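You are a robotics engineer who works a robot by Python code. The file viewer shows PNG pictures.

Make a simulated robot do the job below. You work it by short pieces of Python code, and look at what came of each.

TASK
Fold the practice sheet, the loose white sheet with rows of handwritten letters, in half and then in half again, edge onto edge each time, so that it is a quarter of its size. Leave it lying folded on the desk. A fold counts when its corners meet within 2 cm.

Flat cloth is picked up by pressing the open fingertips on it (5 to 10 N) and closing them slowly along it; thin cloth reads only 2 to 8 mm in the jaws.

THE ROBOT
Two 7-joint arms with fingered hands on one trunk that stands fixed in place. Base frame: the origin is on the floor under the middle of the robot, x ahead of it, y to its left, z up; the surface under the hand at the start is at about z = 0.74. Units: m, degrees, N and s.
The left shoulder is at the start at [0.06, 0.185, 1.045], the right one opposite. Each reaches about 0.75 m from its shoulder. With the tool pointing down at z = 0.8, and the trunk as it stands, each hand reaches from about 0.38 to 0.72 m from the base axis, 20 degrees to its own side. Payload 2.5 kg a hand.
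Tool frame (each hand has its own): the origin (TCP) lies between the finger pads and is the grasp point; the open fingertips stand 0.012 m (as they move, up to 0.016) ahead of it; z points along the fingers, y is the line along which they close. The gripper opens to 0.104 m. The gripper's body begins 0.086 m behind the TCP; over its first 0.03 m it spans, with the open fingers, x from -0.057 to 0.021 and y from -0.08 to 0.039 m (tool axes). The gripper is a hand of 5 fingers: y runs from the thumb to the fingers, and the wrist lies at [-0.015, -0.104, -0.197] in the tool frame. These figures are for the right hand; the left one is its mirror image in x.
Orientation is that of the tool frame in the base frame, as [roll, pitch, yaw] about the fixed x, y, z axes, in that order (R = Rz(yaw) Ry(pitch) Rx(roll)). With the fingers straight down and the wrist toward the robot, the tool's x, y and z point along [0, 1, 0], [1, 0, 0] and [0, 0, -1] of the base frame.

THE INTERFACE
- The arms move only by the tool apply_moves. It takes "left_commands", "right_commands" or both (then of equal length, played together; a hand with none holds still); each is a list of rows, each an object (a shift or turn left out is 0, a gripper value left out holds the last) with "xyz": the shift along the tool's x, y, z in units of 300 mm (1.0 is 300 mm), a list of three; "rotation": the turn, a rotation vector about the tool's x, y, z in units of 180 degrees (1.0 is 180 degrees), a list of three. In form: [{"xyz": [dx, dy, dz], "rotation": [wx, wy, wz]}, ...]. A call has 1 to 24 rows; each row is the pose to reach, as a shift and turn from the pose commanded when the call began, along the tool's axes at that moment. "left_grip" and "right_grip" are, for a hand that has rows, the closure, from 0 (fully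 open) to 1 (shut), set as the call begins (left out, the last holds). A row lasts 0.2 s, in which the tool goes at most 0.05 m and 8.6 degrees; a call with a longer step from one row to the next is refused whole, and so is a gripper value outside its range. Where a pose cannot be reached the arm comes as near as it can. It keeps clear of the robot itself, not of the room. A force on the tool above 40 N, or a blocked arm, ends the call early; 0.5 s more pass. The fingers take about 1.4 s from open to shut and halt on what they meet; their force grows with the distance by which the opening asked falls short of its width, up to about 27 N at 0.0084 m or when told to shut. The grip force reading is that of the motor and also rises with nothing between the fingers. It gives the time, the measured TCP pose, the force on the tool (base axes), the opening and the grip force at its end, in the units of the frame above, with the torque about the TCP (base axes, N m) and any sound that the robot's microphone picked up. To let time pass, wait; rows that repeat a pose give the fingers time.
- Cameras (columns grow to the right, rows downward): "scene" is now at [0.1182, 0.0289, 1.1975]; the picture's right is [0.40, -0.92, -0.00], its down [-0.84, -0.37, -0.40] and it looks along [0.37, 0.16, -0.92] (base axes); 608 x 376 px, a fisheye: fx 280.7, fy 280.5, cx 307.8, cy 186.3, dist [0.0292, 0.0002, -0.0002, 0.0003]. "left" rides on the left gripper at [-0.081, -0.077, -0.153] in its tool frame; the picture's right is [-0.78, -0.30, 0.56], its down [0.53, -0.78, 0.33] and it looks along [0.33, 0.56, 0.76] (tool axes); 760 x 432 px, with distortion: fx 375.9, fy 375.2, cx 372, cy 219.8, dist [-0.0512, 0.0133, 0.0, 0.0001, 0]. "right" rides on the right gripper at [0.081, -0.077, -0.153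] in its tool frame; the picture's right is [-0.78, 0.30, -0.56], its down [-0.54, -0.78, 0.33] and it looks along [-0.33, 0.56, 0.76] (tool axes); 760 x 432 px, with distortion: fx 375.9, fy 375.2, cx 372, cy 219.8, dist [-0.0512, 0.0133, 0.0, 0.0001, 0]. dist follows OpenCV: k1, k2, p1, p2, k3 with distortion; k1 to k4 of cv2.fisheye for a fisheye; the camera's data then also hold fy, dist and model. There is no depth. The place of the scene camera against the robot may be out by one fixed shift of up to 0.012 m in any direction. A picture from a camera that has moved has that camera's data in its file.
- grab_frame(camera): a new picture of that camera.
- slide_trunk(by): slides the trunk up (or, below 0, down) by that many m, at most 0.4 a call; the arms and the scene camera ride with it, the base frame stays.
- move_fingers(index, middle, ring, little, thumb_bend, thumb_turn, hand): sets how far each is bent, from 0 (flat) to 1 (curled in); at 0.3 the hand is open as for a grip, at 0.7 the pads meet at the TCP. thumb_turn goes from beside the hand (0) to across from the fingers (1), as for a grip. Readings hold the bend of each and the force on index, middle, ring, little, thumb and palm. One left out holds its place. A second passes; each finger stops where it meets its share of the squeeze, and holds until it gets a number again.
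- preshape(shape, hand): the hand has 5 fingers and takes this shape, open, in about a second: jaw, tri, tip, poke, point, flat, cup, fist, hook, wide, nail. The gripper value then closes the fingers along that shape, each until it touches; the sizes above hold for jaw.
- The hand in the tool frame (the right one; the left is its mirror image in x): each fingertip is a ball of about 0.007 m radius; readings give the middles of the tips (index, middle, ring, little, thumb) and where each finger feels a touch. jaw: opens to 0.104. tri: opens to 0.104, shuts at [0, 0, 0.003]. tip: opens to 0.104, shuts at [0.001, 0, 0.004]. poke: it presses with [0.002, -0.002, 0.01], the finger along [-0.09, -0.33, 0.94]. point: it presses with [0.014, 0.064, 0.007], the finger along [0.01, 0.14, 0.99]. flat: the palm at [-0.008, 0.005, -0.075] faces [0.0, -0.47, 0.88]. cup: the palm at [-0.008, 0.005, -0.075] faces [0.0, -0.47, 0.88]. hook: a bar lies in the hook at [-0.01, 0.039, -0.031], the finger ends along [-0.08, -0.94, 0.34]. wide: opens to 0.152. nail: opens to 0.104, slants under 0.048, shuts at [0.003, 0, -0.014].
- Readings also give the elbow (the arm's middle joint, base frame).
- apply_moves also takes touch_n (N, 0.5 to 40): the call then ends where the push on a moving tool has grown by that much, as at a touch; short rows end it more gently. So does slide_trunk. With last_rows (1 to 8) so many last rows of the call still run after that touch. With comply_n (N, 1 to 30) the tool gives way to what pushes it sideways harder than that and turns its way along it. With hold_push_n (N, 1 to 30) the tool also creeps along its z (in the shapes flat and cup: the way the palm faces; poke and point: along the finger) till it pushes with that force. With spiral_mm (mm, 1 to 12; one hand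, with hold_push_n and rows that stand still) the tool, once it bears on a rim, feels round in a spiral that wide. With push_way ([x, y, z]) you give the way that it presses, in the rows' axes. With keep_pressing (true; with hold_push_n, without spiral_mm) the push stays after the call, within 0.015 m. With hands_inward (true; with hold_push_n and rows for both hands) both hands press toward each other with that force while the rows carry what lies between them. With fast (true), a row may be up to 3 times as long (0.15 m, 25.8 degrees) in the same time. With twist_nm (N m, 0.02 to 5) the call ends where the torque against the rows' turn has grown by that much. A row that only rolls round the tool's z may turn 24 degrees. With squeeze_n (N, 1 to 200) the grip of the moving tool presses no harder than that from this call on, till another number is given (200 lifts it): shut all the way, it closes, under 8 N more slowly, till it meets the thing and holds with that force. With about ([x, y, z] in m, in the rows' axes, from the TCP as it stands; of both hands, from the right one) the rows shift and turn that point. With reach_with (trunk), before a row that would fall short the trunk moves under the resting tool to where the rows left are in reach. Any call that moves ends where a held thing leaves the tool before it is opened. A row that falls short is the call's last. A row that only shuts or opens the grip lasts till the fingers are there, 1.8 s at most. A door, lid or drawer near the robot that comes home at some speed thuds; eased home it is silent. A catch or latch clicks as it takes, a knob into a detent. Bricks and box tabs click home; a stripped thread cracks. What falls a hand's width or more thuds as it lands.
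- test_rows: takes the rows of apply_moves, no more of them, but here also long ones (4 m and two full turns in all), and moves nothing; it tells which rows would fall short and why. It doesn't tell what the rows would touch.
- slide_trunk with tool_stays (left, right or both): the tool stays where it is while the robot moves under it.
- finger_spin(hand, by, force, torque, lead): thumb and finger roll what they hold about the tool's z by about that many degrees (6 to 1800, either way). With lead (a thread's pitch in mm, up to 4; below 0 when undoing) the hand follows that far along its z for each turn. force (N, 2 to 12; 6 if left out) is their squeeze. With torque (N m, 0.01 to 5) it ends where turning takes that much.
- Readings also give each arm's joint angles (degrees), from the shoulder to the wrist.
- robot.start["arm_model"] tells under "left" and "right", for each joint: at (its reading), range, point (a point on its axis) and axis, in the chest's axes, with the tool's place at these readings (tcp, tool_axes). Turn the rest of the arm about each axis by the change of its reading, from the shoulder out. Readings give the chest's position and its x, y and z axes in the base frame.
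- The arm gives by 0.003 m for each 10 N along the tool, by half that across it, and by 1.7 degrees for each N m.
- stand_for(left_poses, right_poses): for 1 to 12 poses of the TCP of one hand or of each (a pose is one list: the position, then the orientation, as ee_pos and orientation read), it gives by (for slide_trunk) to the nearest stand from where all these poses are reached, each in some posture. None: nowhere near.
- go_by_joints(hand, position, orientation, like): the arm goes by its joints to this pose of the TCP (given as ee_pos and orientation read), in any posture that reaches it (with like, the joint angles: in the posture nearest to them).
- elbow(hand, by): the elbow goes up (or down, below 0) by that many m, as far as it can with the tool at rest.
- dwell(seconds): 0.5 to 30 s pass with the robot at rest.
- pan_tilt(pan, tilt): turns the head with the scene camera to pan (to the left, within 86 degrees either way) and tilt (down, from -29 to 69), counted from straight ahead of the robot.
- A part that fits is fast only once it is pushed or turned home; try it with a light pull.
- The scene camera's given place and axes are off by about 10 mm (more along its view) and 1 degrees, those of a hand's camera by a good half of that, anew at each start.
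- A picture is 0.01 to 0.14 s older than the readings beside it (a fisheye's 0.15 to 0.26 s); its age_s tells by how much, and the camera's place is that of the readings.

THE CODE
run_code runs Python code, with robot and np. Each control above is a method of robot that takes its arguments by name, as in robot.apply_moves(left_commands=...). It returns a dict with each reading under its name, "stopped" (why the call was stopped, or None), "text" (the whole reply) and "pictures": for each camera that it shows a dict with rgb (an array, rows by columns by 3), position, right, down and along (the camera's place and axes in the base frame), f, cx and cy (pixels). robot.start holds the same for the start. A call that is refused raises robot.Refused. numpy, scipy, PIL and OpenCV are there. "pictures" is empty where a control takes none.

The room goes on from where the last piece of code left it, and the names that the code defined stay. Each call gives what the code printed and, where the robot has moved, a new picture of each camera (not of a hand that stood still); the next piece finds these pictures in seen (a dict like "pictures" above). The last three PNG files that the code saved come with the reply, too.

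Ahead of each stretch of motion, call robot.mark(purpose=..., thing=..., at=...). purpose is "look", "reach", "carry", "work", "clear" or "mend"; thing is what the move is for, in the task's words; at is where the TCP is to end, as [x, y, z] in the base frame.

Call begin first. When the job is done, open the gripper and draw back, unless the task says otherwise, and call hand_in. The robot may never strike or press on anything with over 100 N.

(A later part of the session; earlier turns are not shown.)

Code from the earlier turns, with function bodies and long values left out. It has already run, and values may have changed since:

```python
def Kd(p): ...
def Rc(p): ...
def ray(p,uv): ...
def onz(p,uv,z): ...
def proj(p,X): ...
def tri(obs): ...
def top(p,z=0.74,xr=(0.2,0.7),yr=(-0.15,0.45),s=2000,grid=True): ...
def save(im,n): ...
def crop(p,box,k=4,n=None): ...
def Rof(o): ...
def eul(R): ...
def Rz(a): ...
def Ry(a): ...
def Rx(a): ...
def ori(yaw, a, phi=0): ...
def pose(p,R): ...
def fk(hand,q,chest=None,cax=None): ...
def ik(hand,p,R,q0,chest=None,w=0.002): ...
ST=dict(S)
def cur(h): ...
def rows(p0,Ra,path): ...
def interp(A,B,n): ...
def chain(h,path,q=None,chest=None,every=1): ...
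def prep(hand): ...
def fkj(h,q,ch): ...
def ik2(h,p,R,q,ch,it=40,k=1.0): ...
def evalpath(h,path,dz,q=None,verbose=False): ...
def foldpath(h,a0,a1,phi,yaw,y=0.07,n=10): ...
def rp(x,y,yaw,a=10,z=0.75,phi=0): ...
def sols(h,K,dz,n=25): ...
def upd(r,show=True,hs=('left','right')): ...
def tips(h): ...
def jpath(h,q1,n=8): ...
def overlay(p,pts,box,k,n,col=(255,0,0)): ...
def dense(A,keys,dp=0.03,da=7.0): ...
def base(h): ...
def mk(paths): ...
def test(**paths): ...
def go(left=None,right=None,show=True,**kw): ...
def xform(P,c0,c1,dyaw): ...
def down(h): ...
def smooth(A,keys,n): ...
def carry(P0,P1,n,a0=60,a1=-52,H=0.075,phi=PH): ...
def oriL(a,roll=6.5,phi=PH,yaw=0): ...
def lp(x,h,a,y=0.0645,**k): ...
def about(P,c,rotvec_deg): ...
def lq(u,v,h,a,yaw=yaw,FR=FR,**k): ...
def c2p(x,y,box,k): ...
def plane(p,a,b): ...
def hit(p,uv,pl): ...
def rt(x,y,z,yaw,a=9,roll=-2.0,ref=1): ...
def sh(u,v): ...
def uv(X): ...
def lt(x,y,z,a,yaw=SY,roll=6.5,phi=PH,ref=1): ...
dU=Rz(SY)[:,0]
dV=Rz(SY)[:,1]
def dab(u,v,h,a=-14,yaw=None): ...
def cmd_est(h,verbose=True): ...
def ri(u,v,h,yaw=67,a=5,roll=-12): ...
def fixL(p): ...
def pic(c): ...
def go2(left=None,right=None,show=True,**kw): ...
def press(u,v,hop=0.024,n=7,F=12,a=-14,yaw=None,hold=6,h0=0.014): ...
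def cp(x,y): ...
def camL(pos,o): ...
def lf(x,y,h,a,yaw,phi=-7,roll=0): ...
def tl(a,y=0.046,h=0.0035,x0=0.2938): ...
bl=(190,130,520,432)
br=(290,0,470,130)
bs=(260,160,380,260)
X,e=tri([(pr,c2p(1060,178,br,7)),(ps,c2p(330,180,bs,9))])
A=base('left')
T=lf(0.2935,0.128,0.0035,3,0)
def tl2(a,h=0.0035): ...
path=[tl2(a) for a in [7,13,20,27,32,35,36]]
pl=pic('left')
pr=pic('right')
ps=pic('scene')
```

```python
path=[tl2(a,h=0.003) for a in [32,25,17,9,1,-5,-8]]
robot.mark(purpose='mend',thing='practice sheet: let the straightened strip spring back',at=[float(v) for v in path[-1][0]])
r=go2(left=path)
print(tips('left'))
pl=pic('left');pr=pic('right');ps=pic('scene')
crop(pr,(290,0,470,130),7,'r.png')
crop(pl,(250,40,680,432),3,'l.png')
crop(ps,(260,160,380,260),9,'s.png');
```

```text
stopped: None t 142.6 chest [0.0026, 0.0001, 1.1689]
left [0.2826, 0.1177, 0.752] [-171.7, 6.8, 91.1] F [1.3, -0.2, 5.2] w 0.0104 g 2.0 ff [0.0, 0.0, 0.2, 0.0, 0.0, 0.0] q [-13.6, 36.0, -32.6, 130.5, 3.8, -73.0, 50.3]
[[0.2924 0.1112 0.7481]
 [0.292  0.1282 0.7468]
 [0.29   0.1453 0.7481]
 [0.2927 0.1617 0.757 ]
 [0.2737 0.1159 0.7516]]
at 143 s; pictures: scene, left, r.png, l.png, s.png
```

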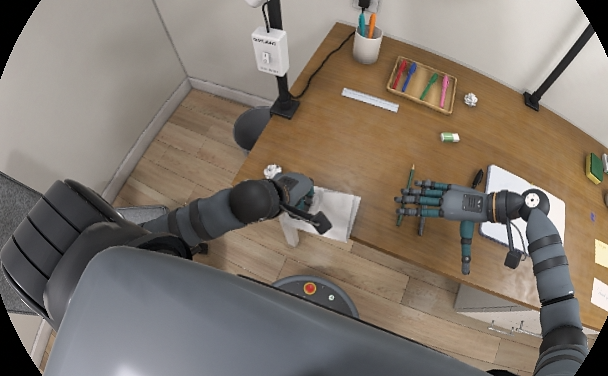

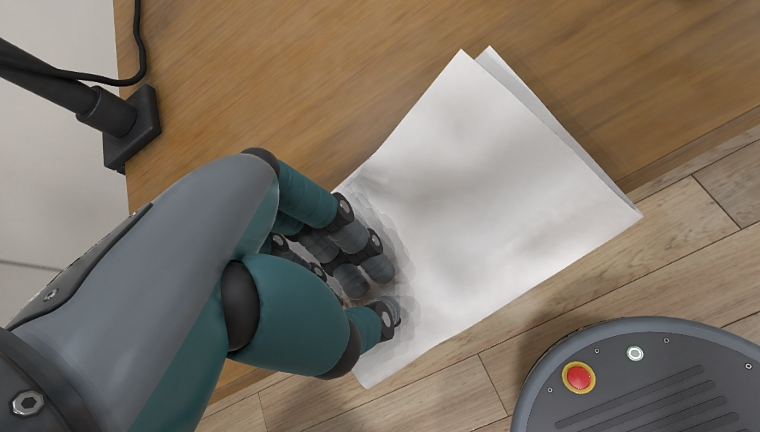

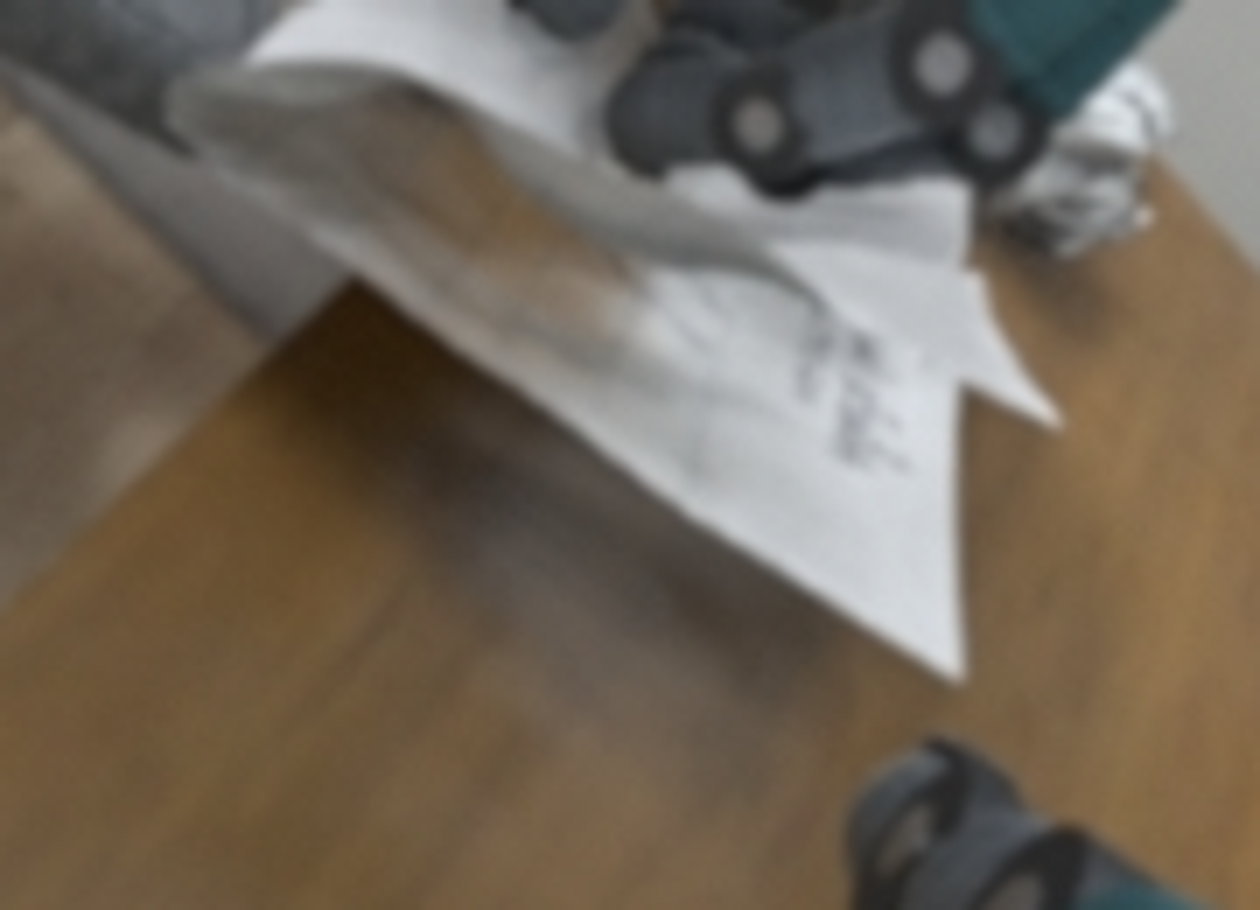

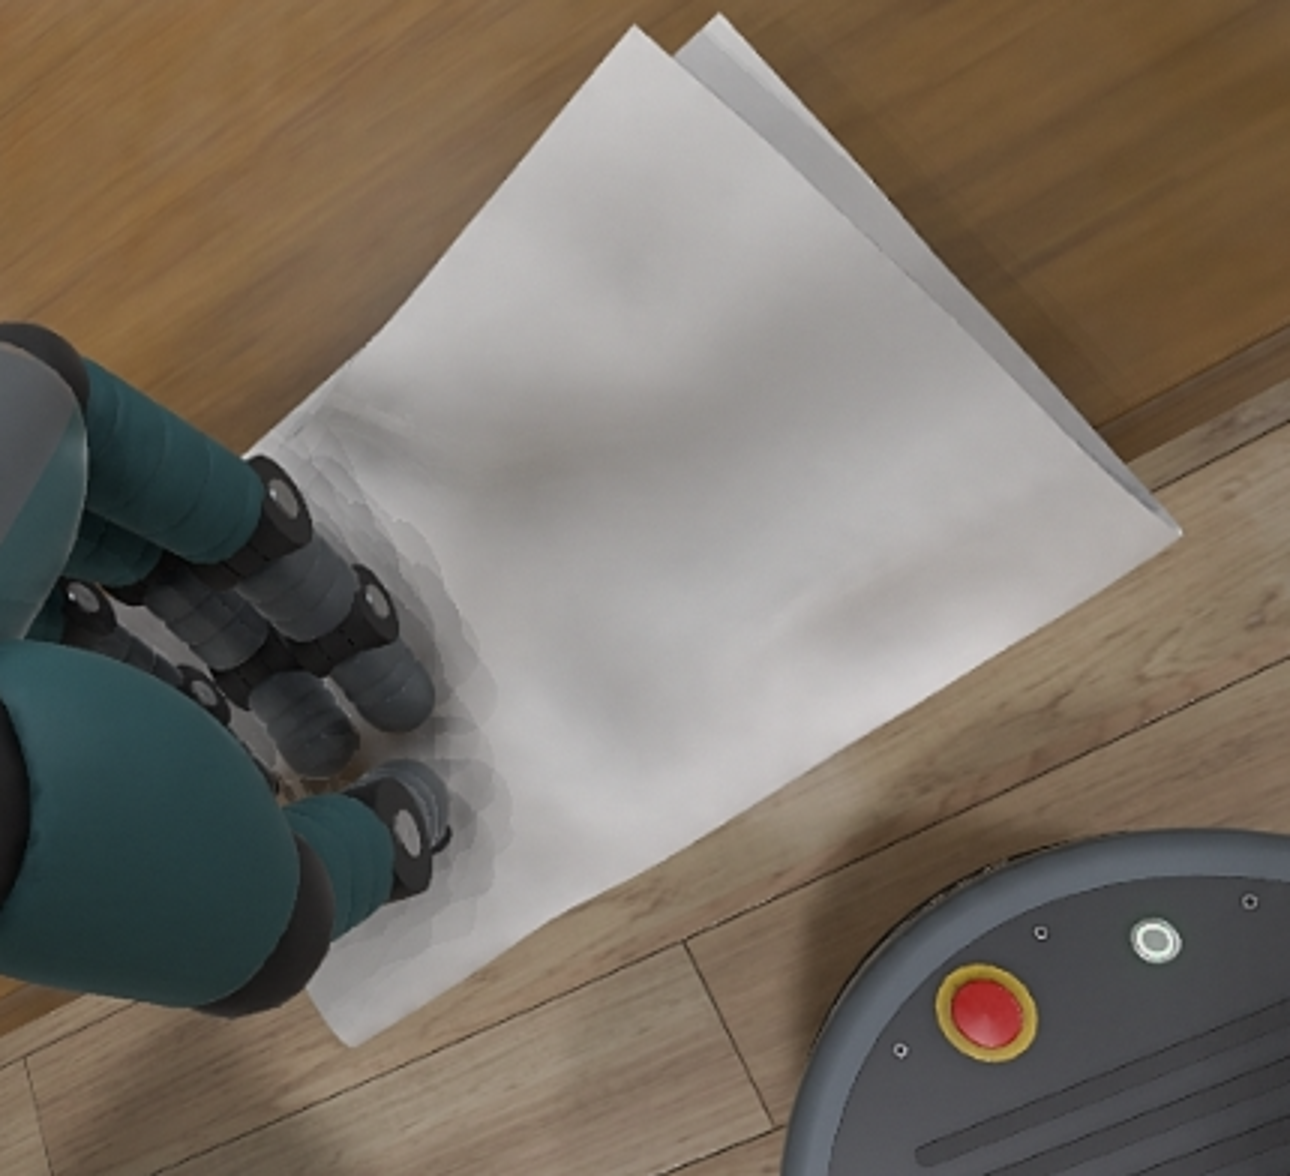

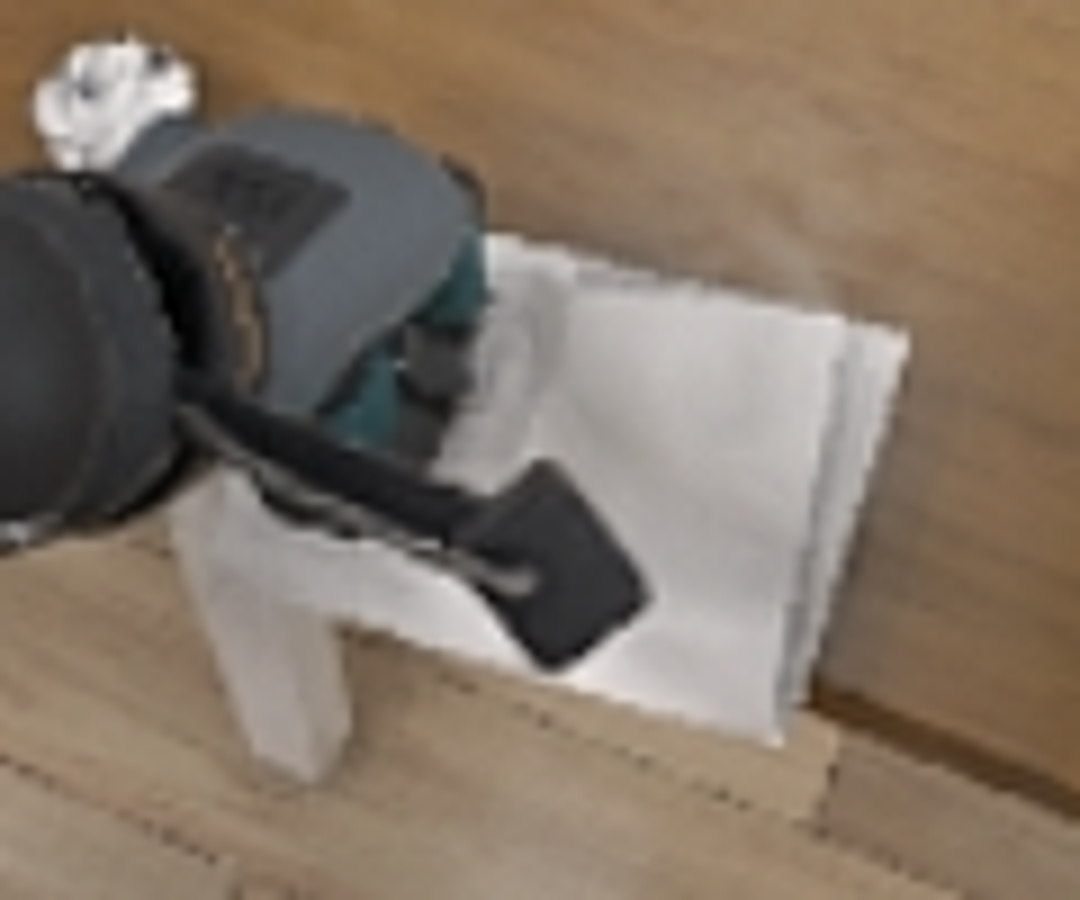

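```python
cmd_est('left')
A=base('left')
T=lf(0.285,0.135,0.055,12,0)
robot.mark(purpose='clear',thing='practice sheet: let it lie free after straightening',at=[float(v) for v in T[0]])
r=go2(left=smooth(A,[lf(0.294,0.128,0.02,-6,0),T],8),left_grip=0.85)
print(tips('left'))
pl=pic('left');pr=pic('right');ps=pic('scene')
crop(pr,(290,0,470,130),7,'r.png')
bl=(250,90,680,432);crop(pl,bl,3,'l.png')
crop(ps,(260,160,380,260),9,'s.png');
```

```text
cmd offset left [-0.0001 -0.0002 -0.0013]
stopped: None t 144.9 chest [0.0022, 0.0003, 1.1693]
left [0.2718, 0.1251, 0.7957] [168.3, 7.0, 88.4] F [0.2, 0.0, 0.0] w 0.013 g 0.1 ff [0.1, 0.0, 0.1, 0.1, 0.0, 0.0] q [-33.8, 40.7, -30.3, 140.7, -25.9, -55.5, 61.6]
[[0.2877 0.1192 0.7945]
 [0.2877 0.1351 0.7937]
 [0.2873 0.1529 0.7952]
 [0.2867 0.17   0.8057]
 [0.2569 0.1245 0.7895]]
at 145 s; pictures: scene, left, r.png, l.png, s.png
```

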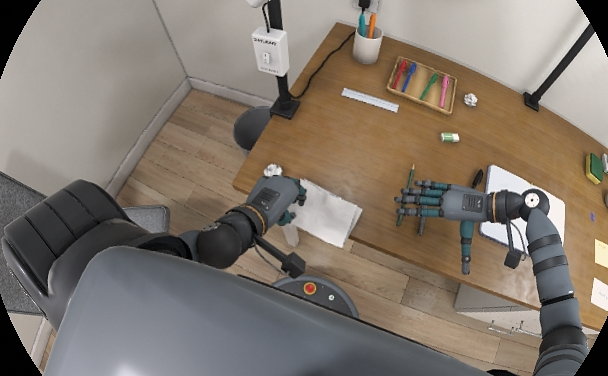

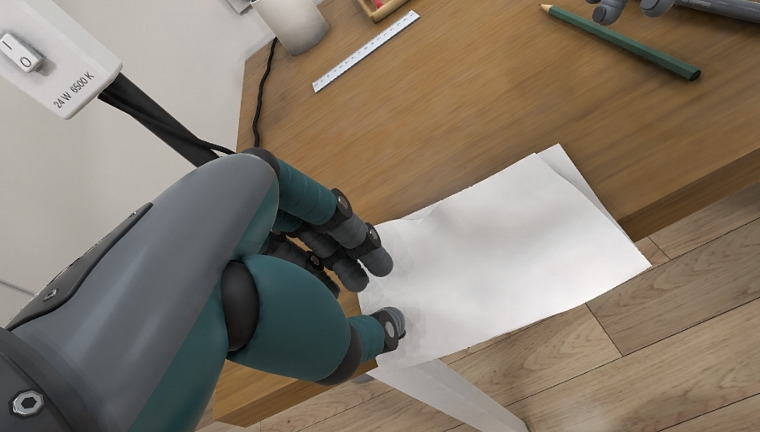

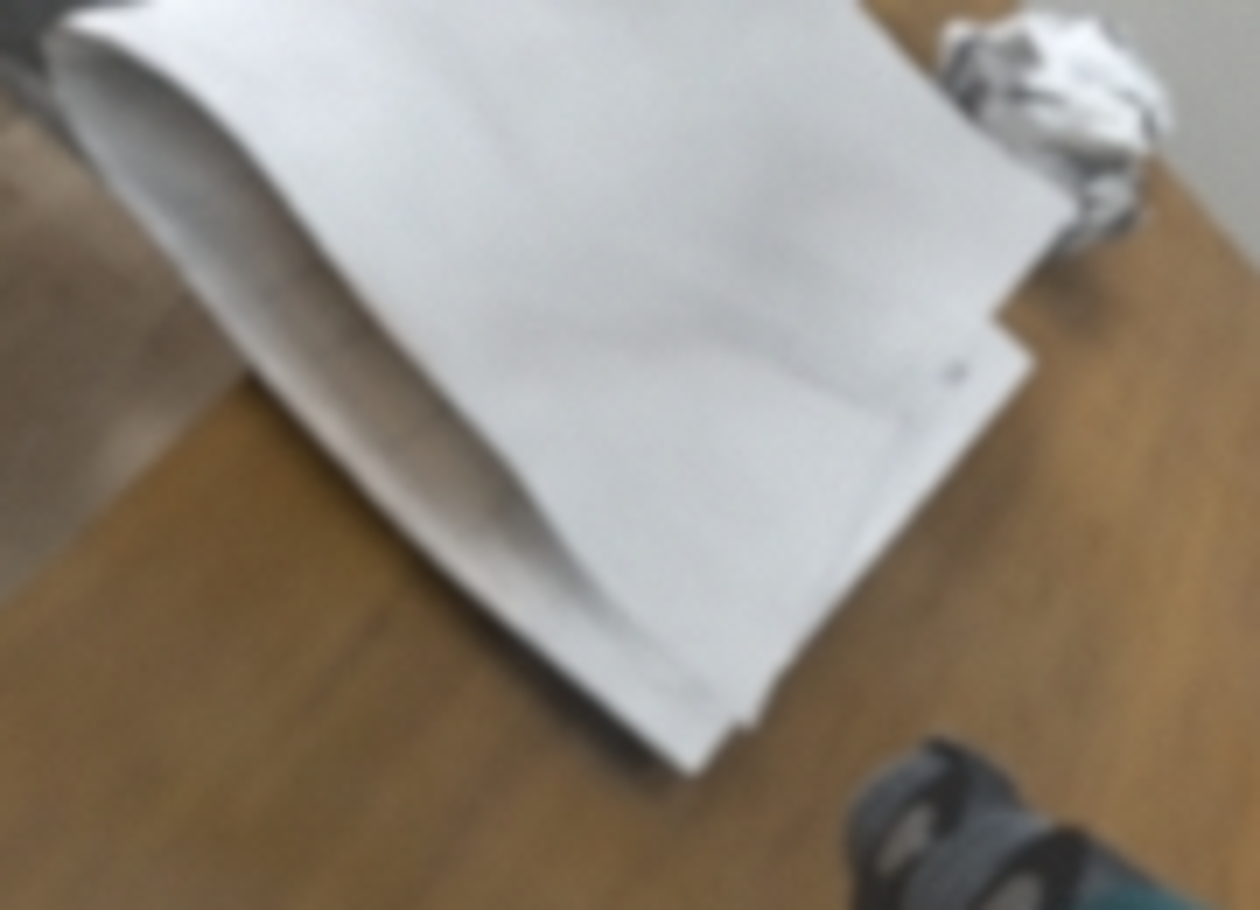

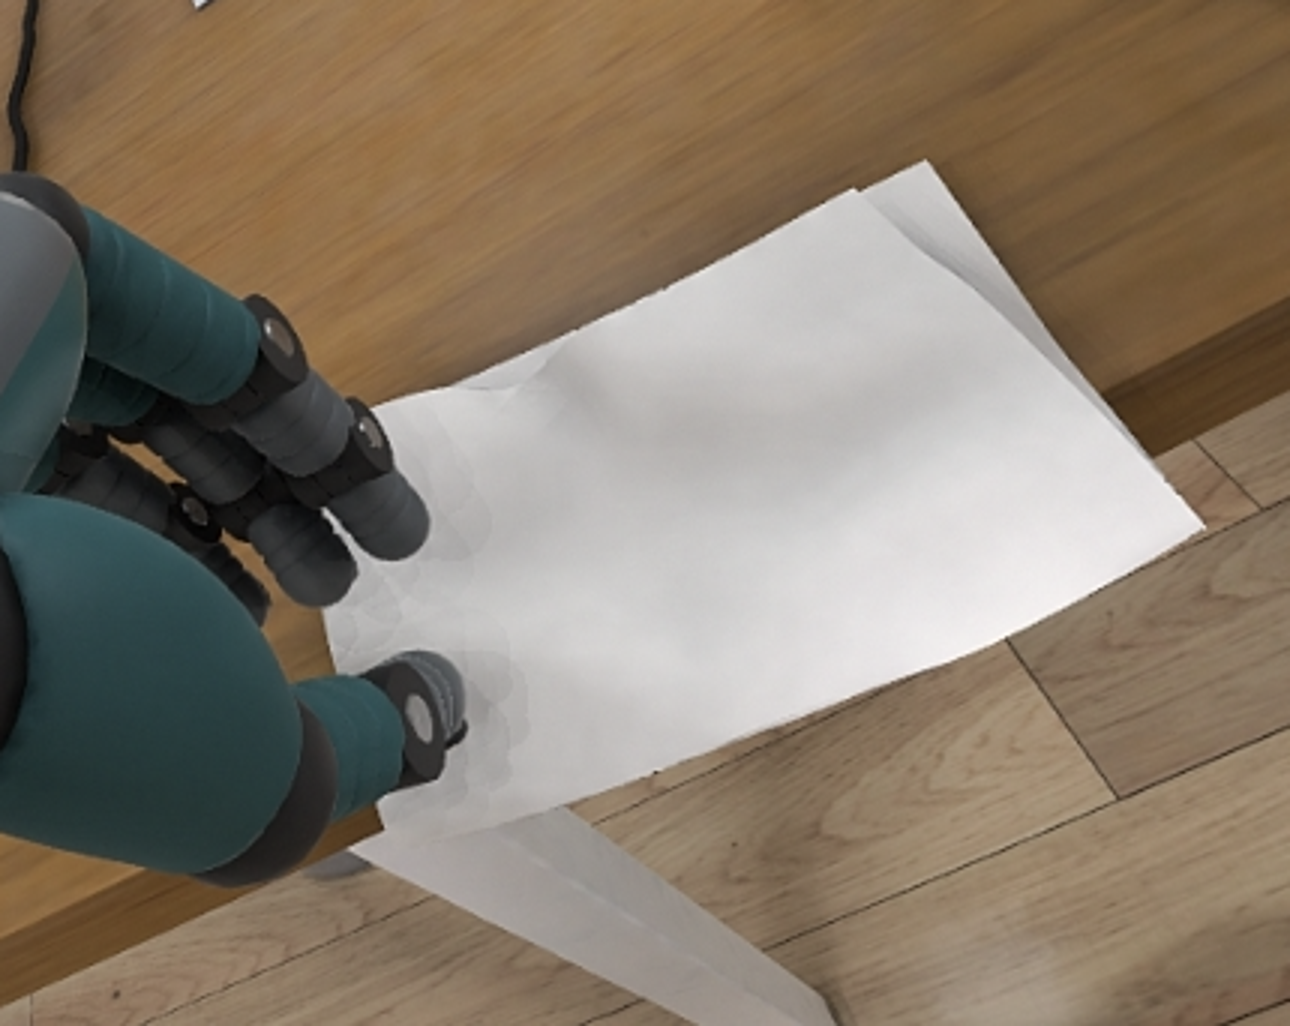

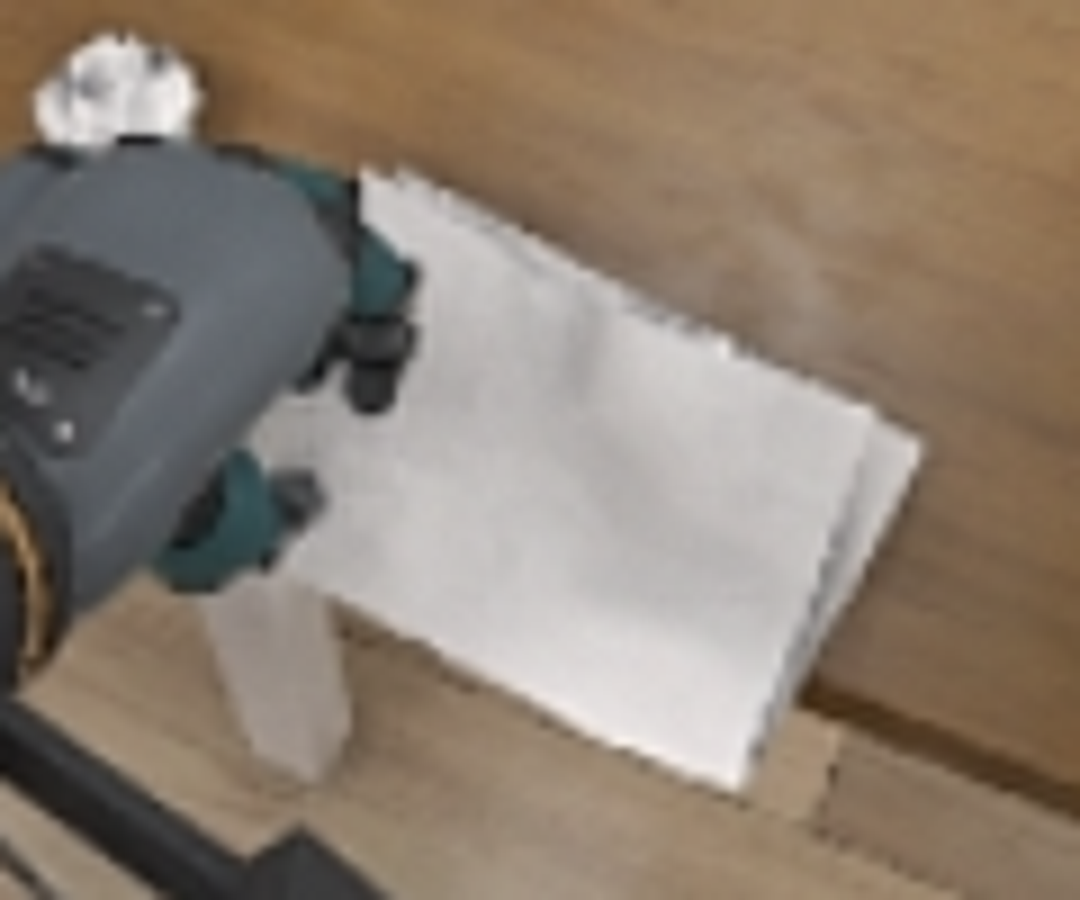

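```python
for nm,a,b,c in [('LR',(926,160),(693,776),(925,445)),('UR',(854,188),(755,730),(872,405)),('CR',(1206,528),(48,30),(742,792))]:
    X,e=tri([(pl,c2p(*a,bl,3)),(pr,c2p(*b,br,7)),(ps,c2p(*c,bs,9))]);print(nm,X,e)
X,e=tri([(pr,c2p(1078,208,br,7)),(ps,c2p(362,166,bs,9))]);print('UL',X,e)
X,e=tri([(pr,c2p(1036,360,br,7)),(ps,c2p(400,168,bs,9))]);print('LL',X,e)
print(onz(pl,[c2p(386,832,bl,3)],0.742))
save(top(pl,0.745,(0.22,0.42),(-0.04,0.2),4000),'l.png')
save(top(ps,0.745,(0.22,0.42),(-0.04,0.2),4000),'s.png')
```

```text
LR [ 0.3451 -0.0033  0.7455] [array([0.7, 3.6]), array([ 3.2, -0.2]), array([0.5, 0.3])]
UR [0.3487 0.0122 0.7462] [array([-0.2,  2.9]), array([2.9, 0. ]), array([0.5, 0.6])]
CR [0.2445 0.0071 0.7511] [array([0.4, 2.1]), array([4.6, 1.7]), array([0.2, 1.3])]
UL [0.3476 0.1492 0.7687] [array([1.2, 0.5]), array([-0.2,  0.6])]
LL [0.3586 0.1442 0.7505] [array([1.1, 0.4]), array([-0.2,  0.5])]
[[0.2636 0.1585 0.742 ]]
at 145 s; pictures: l.png, s.png
```

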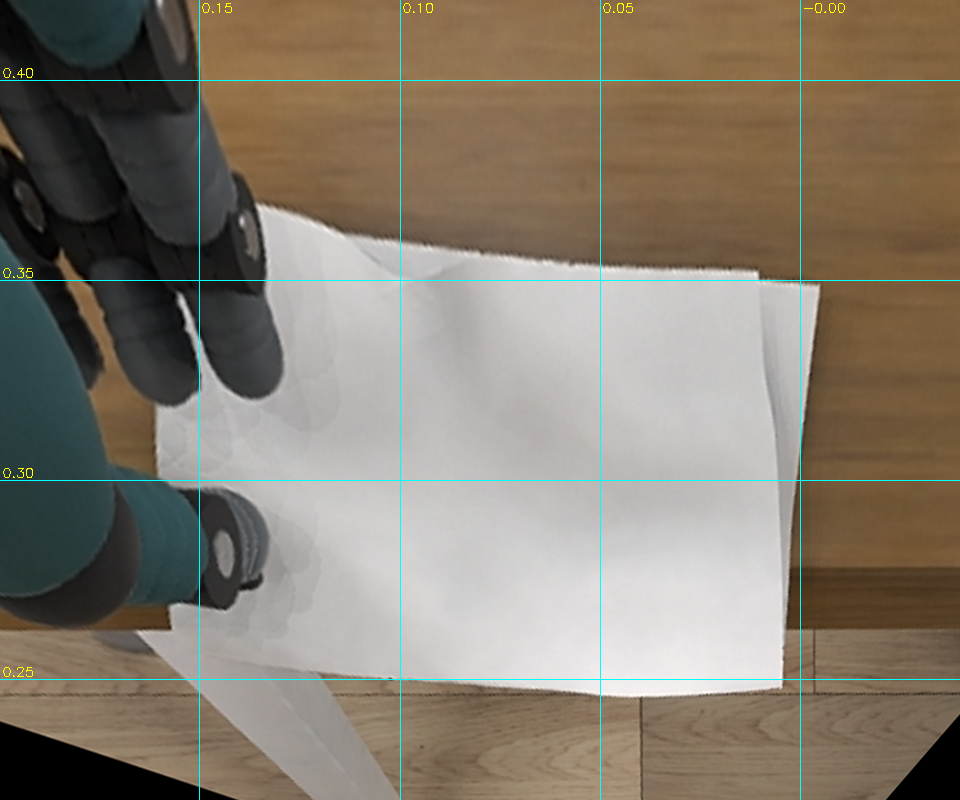

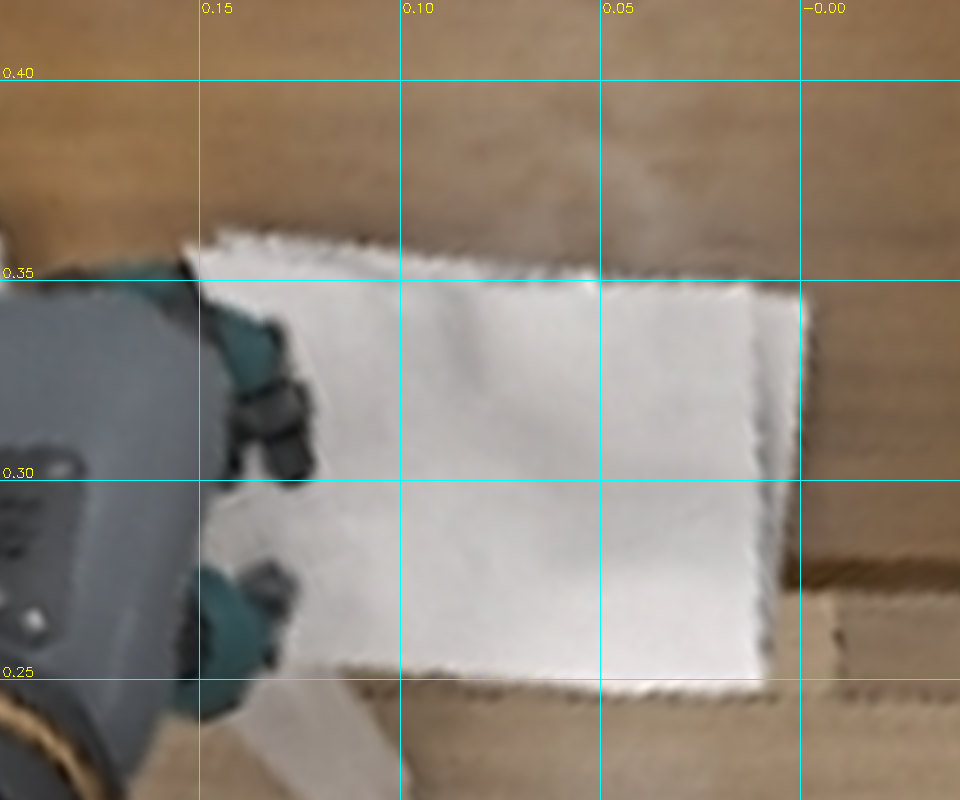

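```python
def enh(p,box,k,n,lo=None,hi=None):
    im=crop(p,box,k).astype(float)
    g=im.mean(2);lo=np.percentile(g,5) if lo is None else lo;hi=np.percentile(g,99.5) if hi is None else hi
    save(np.clip((im-lo)/(hi-lo)*255,0,255).astype(np.uint8),n)
def avg(c,n=6):
    ps_=[pic(c) for _ in range(n)];p=dict(ps_[0]);p['rgb']=np.mean([q['rgb'] for q in ps_],0).round().astype(np.uint8);return p
pl=avg('left');pr=avg('right');ps=avg('scene')
enh(pl,(340,130,670,390),4,'l.png',150,235)
enh(pr,(280,0,460,125),8,'r.png',60,235)
enh(ps,(280,170,370,255),12,'s.png',140,235)
print(pl['position'],pr['position'],ps['position'])
```

```text
[0.165  0.0639 0.9402] [ 0.3003 -0.2686  0.9001] [0.1165 0.0277 1.3218]
at 145 s; pictures: l.png, r.png, s.png
```

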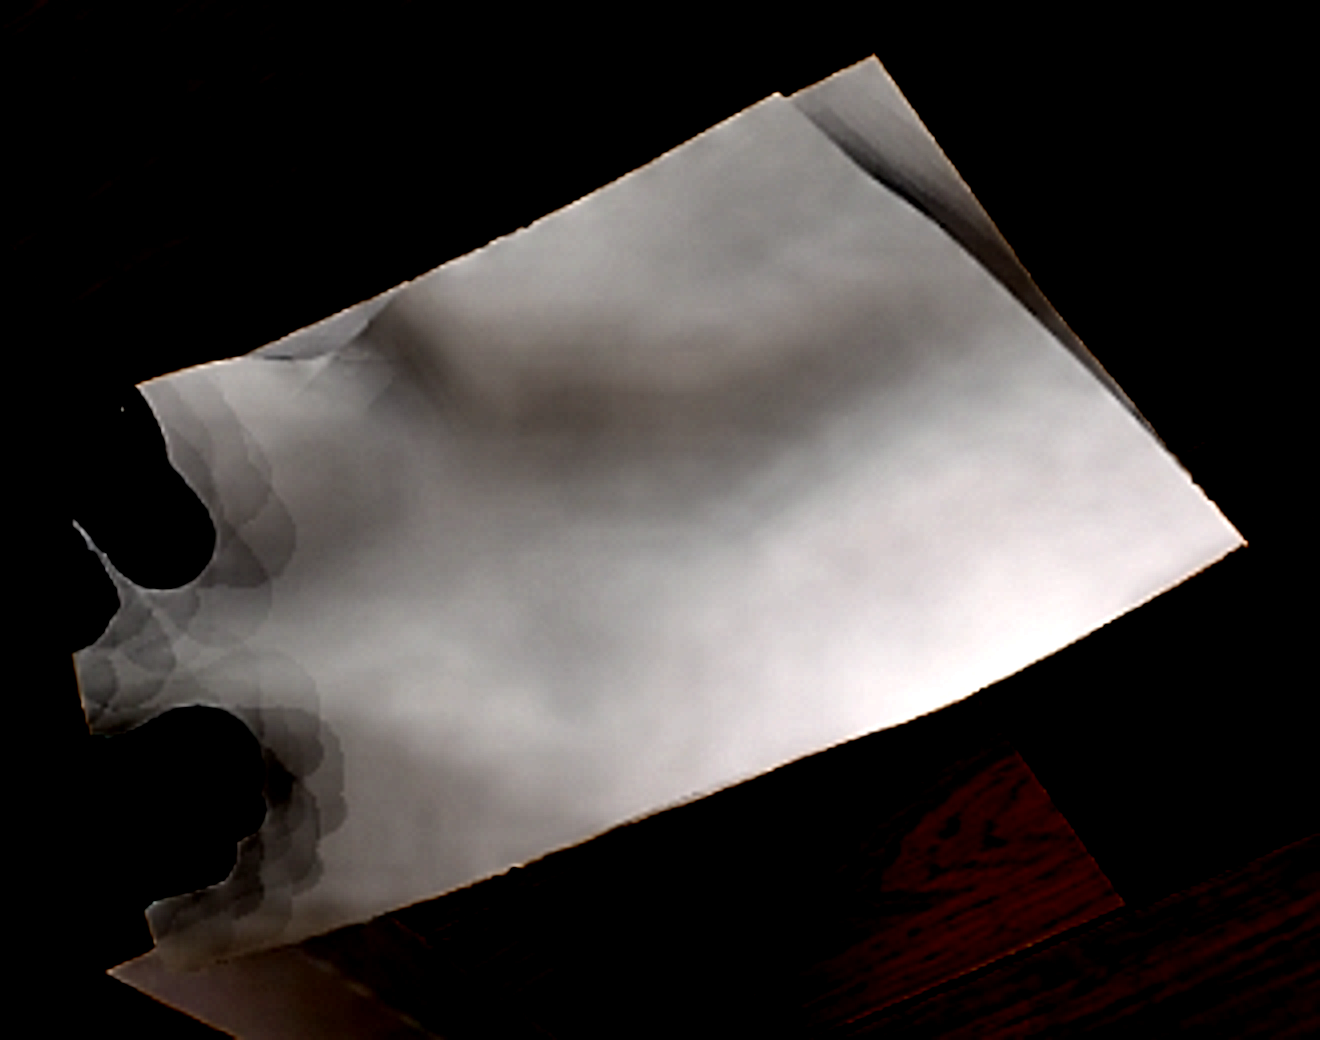

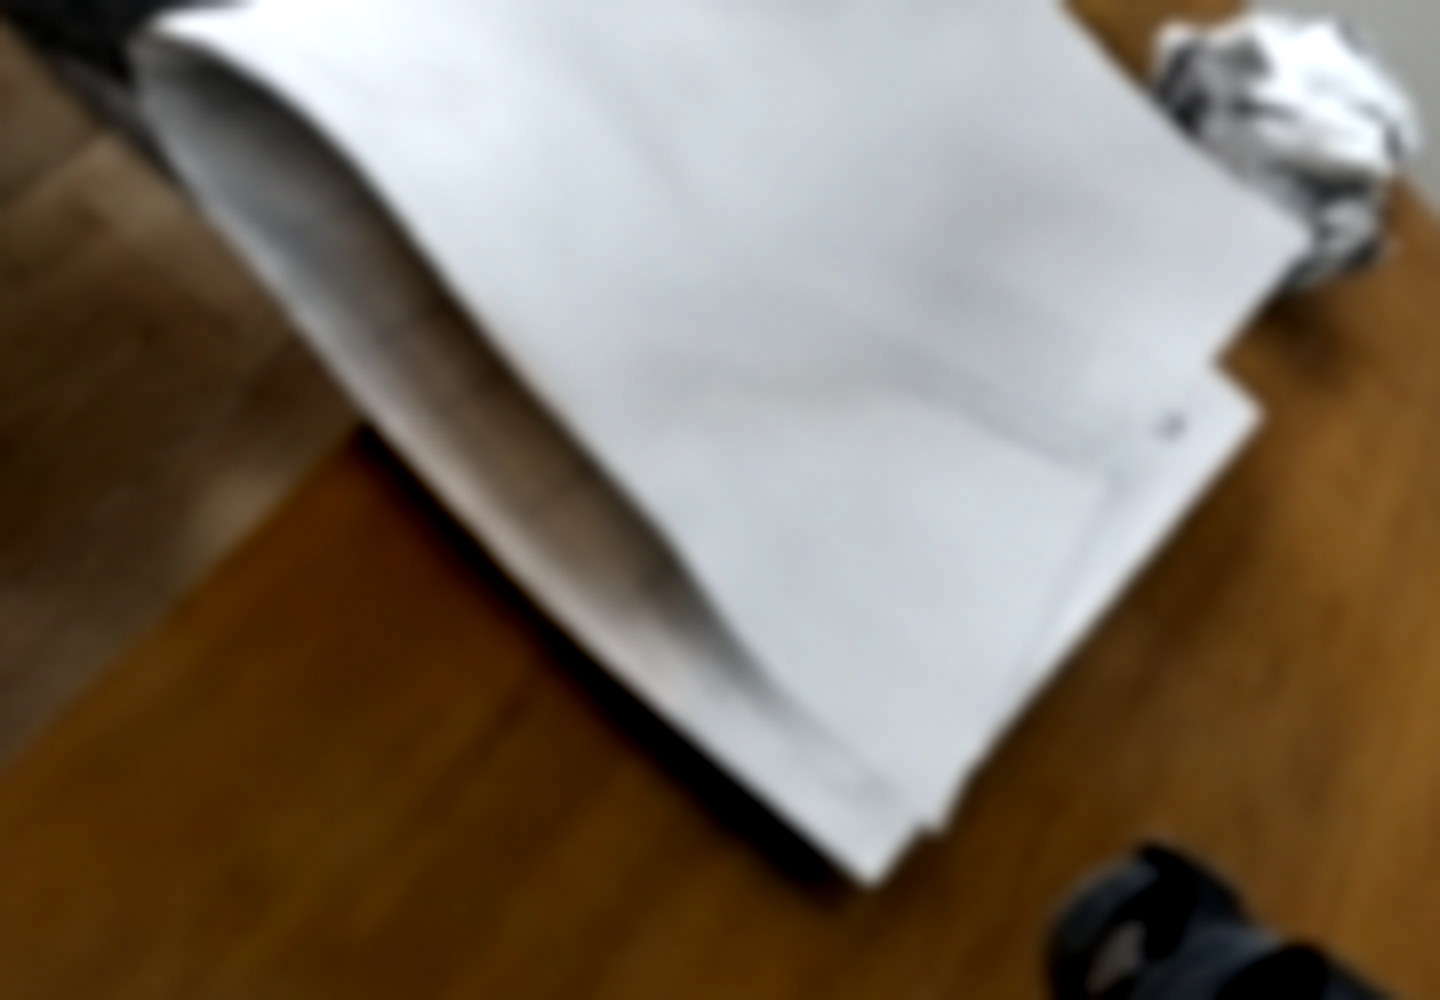

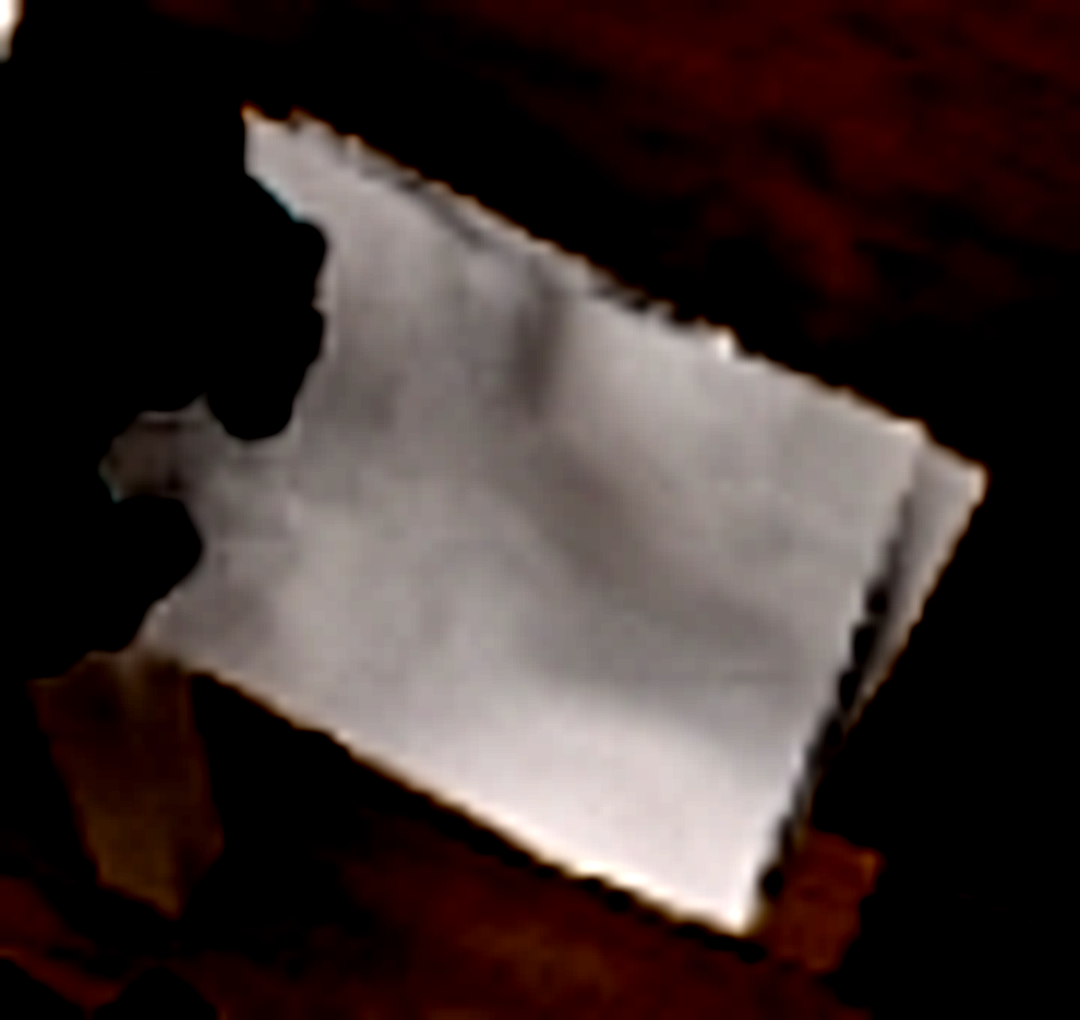

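```python
PSI=32;CL=np.array([0.25,0.10])
def setfr(cl,psi):
    global CL,PSI,dU,dV
    CL=np.array(cl,float);PSI=psi;dU=np.array([np.cos(np.radians(psi)),np.sin(np.radians(psi))]);dV=np.array([-dU[1],dU[0]])
def sh(u,v): return CL+u*dU+(v-0.148)*dV
def uv(X):
    X=np.array(X,float).reshape(-1,3);d=X[:,:2]-CL;return np.c_[d@dU,d@dV+0.148,X[:,2]-0.74]
setfr([0.25,0.10],32)
print([np.round(sh(*c),3) for c in [(0,0),(0.105,0),(0.105,0.148),(0,0.074),(0.065,0.122),(0.058,0.064)]])
A=base('left')
P0=lf(0.321,0.1225,0.0035,-6,-20)
P1=lf(*sh(0.065,0.122),0.0035,-6,17.5)
path=smooth(A,[lf(0.312,0.126,0.04,0,-14),lf(0.321,0.1225,0.012,-6,-20)],7)+[lf(0.321,0.1225,0.006,-6,-20),P0]
test(left=path+interp(P0,P1,8))
RR=rt(*sh(0.058,0.064),0.747,91)
test(right=dense(base('right'),[rt(*sh(0.058,0.064),0.78,91),RR]))
print(ST['right_bend'],ST['right_fingertips'],ST['right_joint angles'])
```

```text
[array([ 0.328, -0.026]), array([0.417, 0.03 ]), array([0.339, 0.156]), array([0.289, 0.037]), array([0.319, 0.112]), array([0.344, 0.059])]
every row is in reach
left fingertips at the last pose, as now bent (base frame): [[0.327, 0.097, 0.745], [0.321, 0.113, 0.743], [0.316, 0.13, 0.745], [0.314, 0.146, 0.755], [0.296, 0.093, 0.749]]
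every row is in reach
right fingertips at the last pose, as now bent (base frame): [[0.316, 0.052, 0.754], [0.344, 0.06, 0.746], [0.365, 0.051, 0.749], [0.387, 0.029, 0.761], [0.227, -0.098, 0.794]]
[0.0, 0.02, 0.01, 0.0, 0.06, 0.01] [[0.0168, 0.0984, -0.026], [-0.0113, 0.105, -0.017], [-0.0319, 0.0948, -0.0214], [-0.0531, 0.0749, -0.0347], [0.1074, -0.0434, -0.0881]] [24.8, 45.1, -38.8, 83.2, -84.7, 71.7, 94.3]
at 145 s; pictures: scene
```

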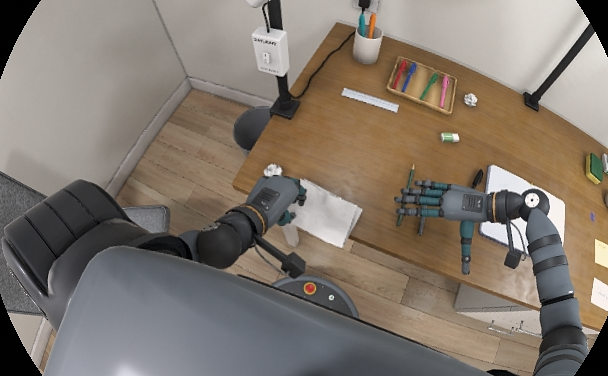

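```python
robot.mark(purpose='reach',thing='left half of the practice sheet',at=[float(v) for v in P0[0]])
r=go2(left=path)
print(tips('left'))
robot.mark(purpose='work',thing='practice sheet: turn it for the second fold',at=[float(v) for v in P1[0]])
r=go2(left=smooth(P0,[P1],9))
print(tips('left'))
pl=pic('left');pr=pic('right');ps=pic('scene')
crop(pr,(290,0,520,170),6,'r.png')
save(top(pl,0.745,(0.22,0.46),(-0.06,0.2),4000),'l.png')
save(top(ps,0.745,(0.22,0.46),(-0.06,0.2),4000),'s.png')
```

```text
stopped: None t 147.0 chest [0.0026, 0.0002, 1.1694]
left [0.3063, 0.1164, 0.7538] [-174.1, 7.3, 70.5] F [1.1, -1.7, 8.1] w 0.0137 g 0.1 ff [0.0, 2.0, 0.1, 0.1, 0.0, 0.0] q [-1.9, 46.6, -38.9, 125.0, 21.5, -60.0, 35.9]
[[0.316  0.105  0.75  ]
 [0.3226 0.1226 0.7479]
 [0.3296 0.1375 0.7486]
 [0.3379 0.1526 0.7587]
 [0.291  0.1213 0.7524]]
stopped: None t 149.1 chest [0.0021, -0.0, 1.169]
left [0.3126, 0.099, 0.7547] [-173.9, 6.8, 108.0] F [0.3, 2.6, 8.8] w 0.014 g 0.1 ff [0.0, 2.1, 0.1, 0.0, 0.0, 0.0] q [-8.4, 25.2, -37.5, 126.3, -10.0, -83.3, 64.0]
[[0.3285 0.0975 0.7492]
 [0.3242 0.1135 0.748 ]
 [0.3182 0.13   0.7497]
 [0.3157 0.1469 0.7599]
 [0.2975 0.0936 0.7533]]
at 149 s; pictures: scene, left, r.png, l.png, s.png
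```

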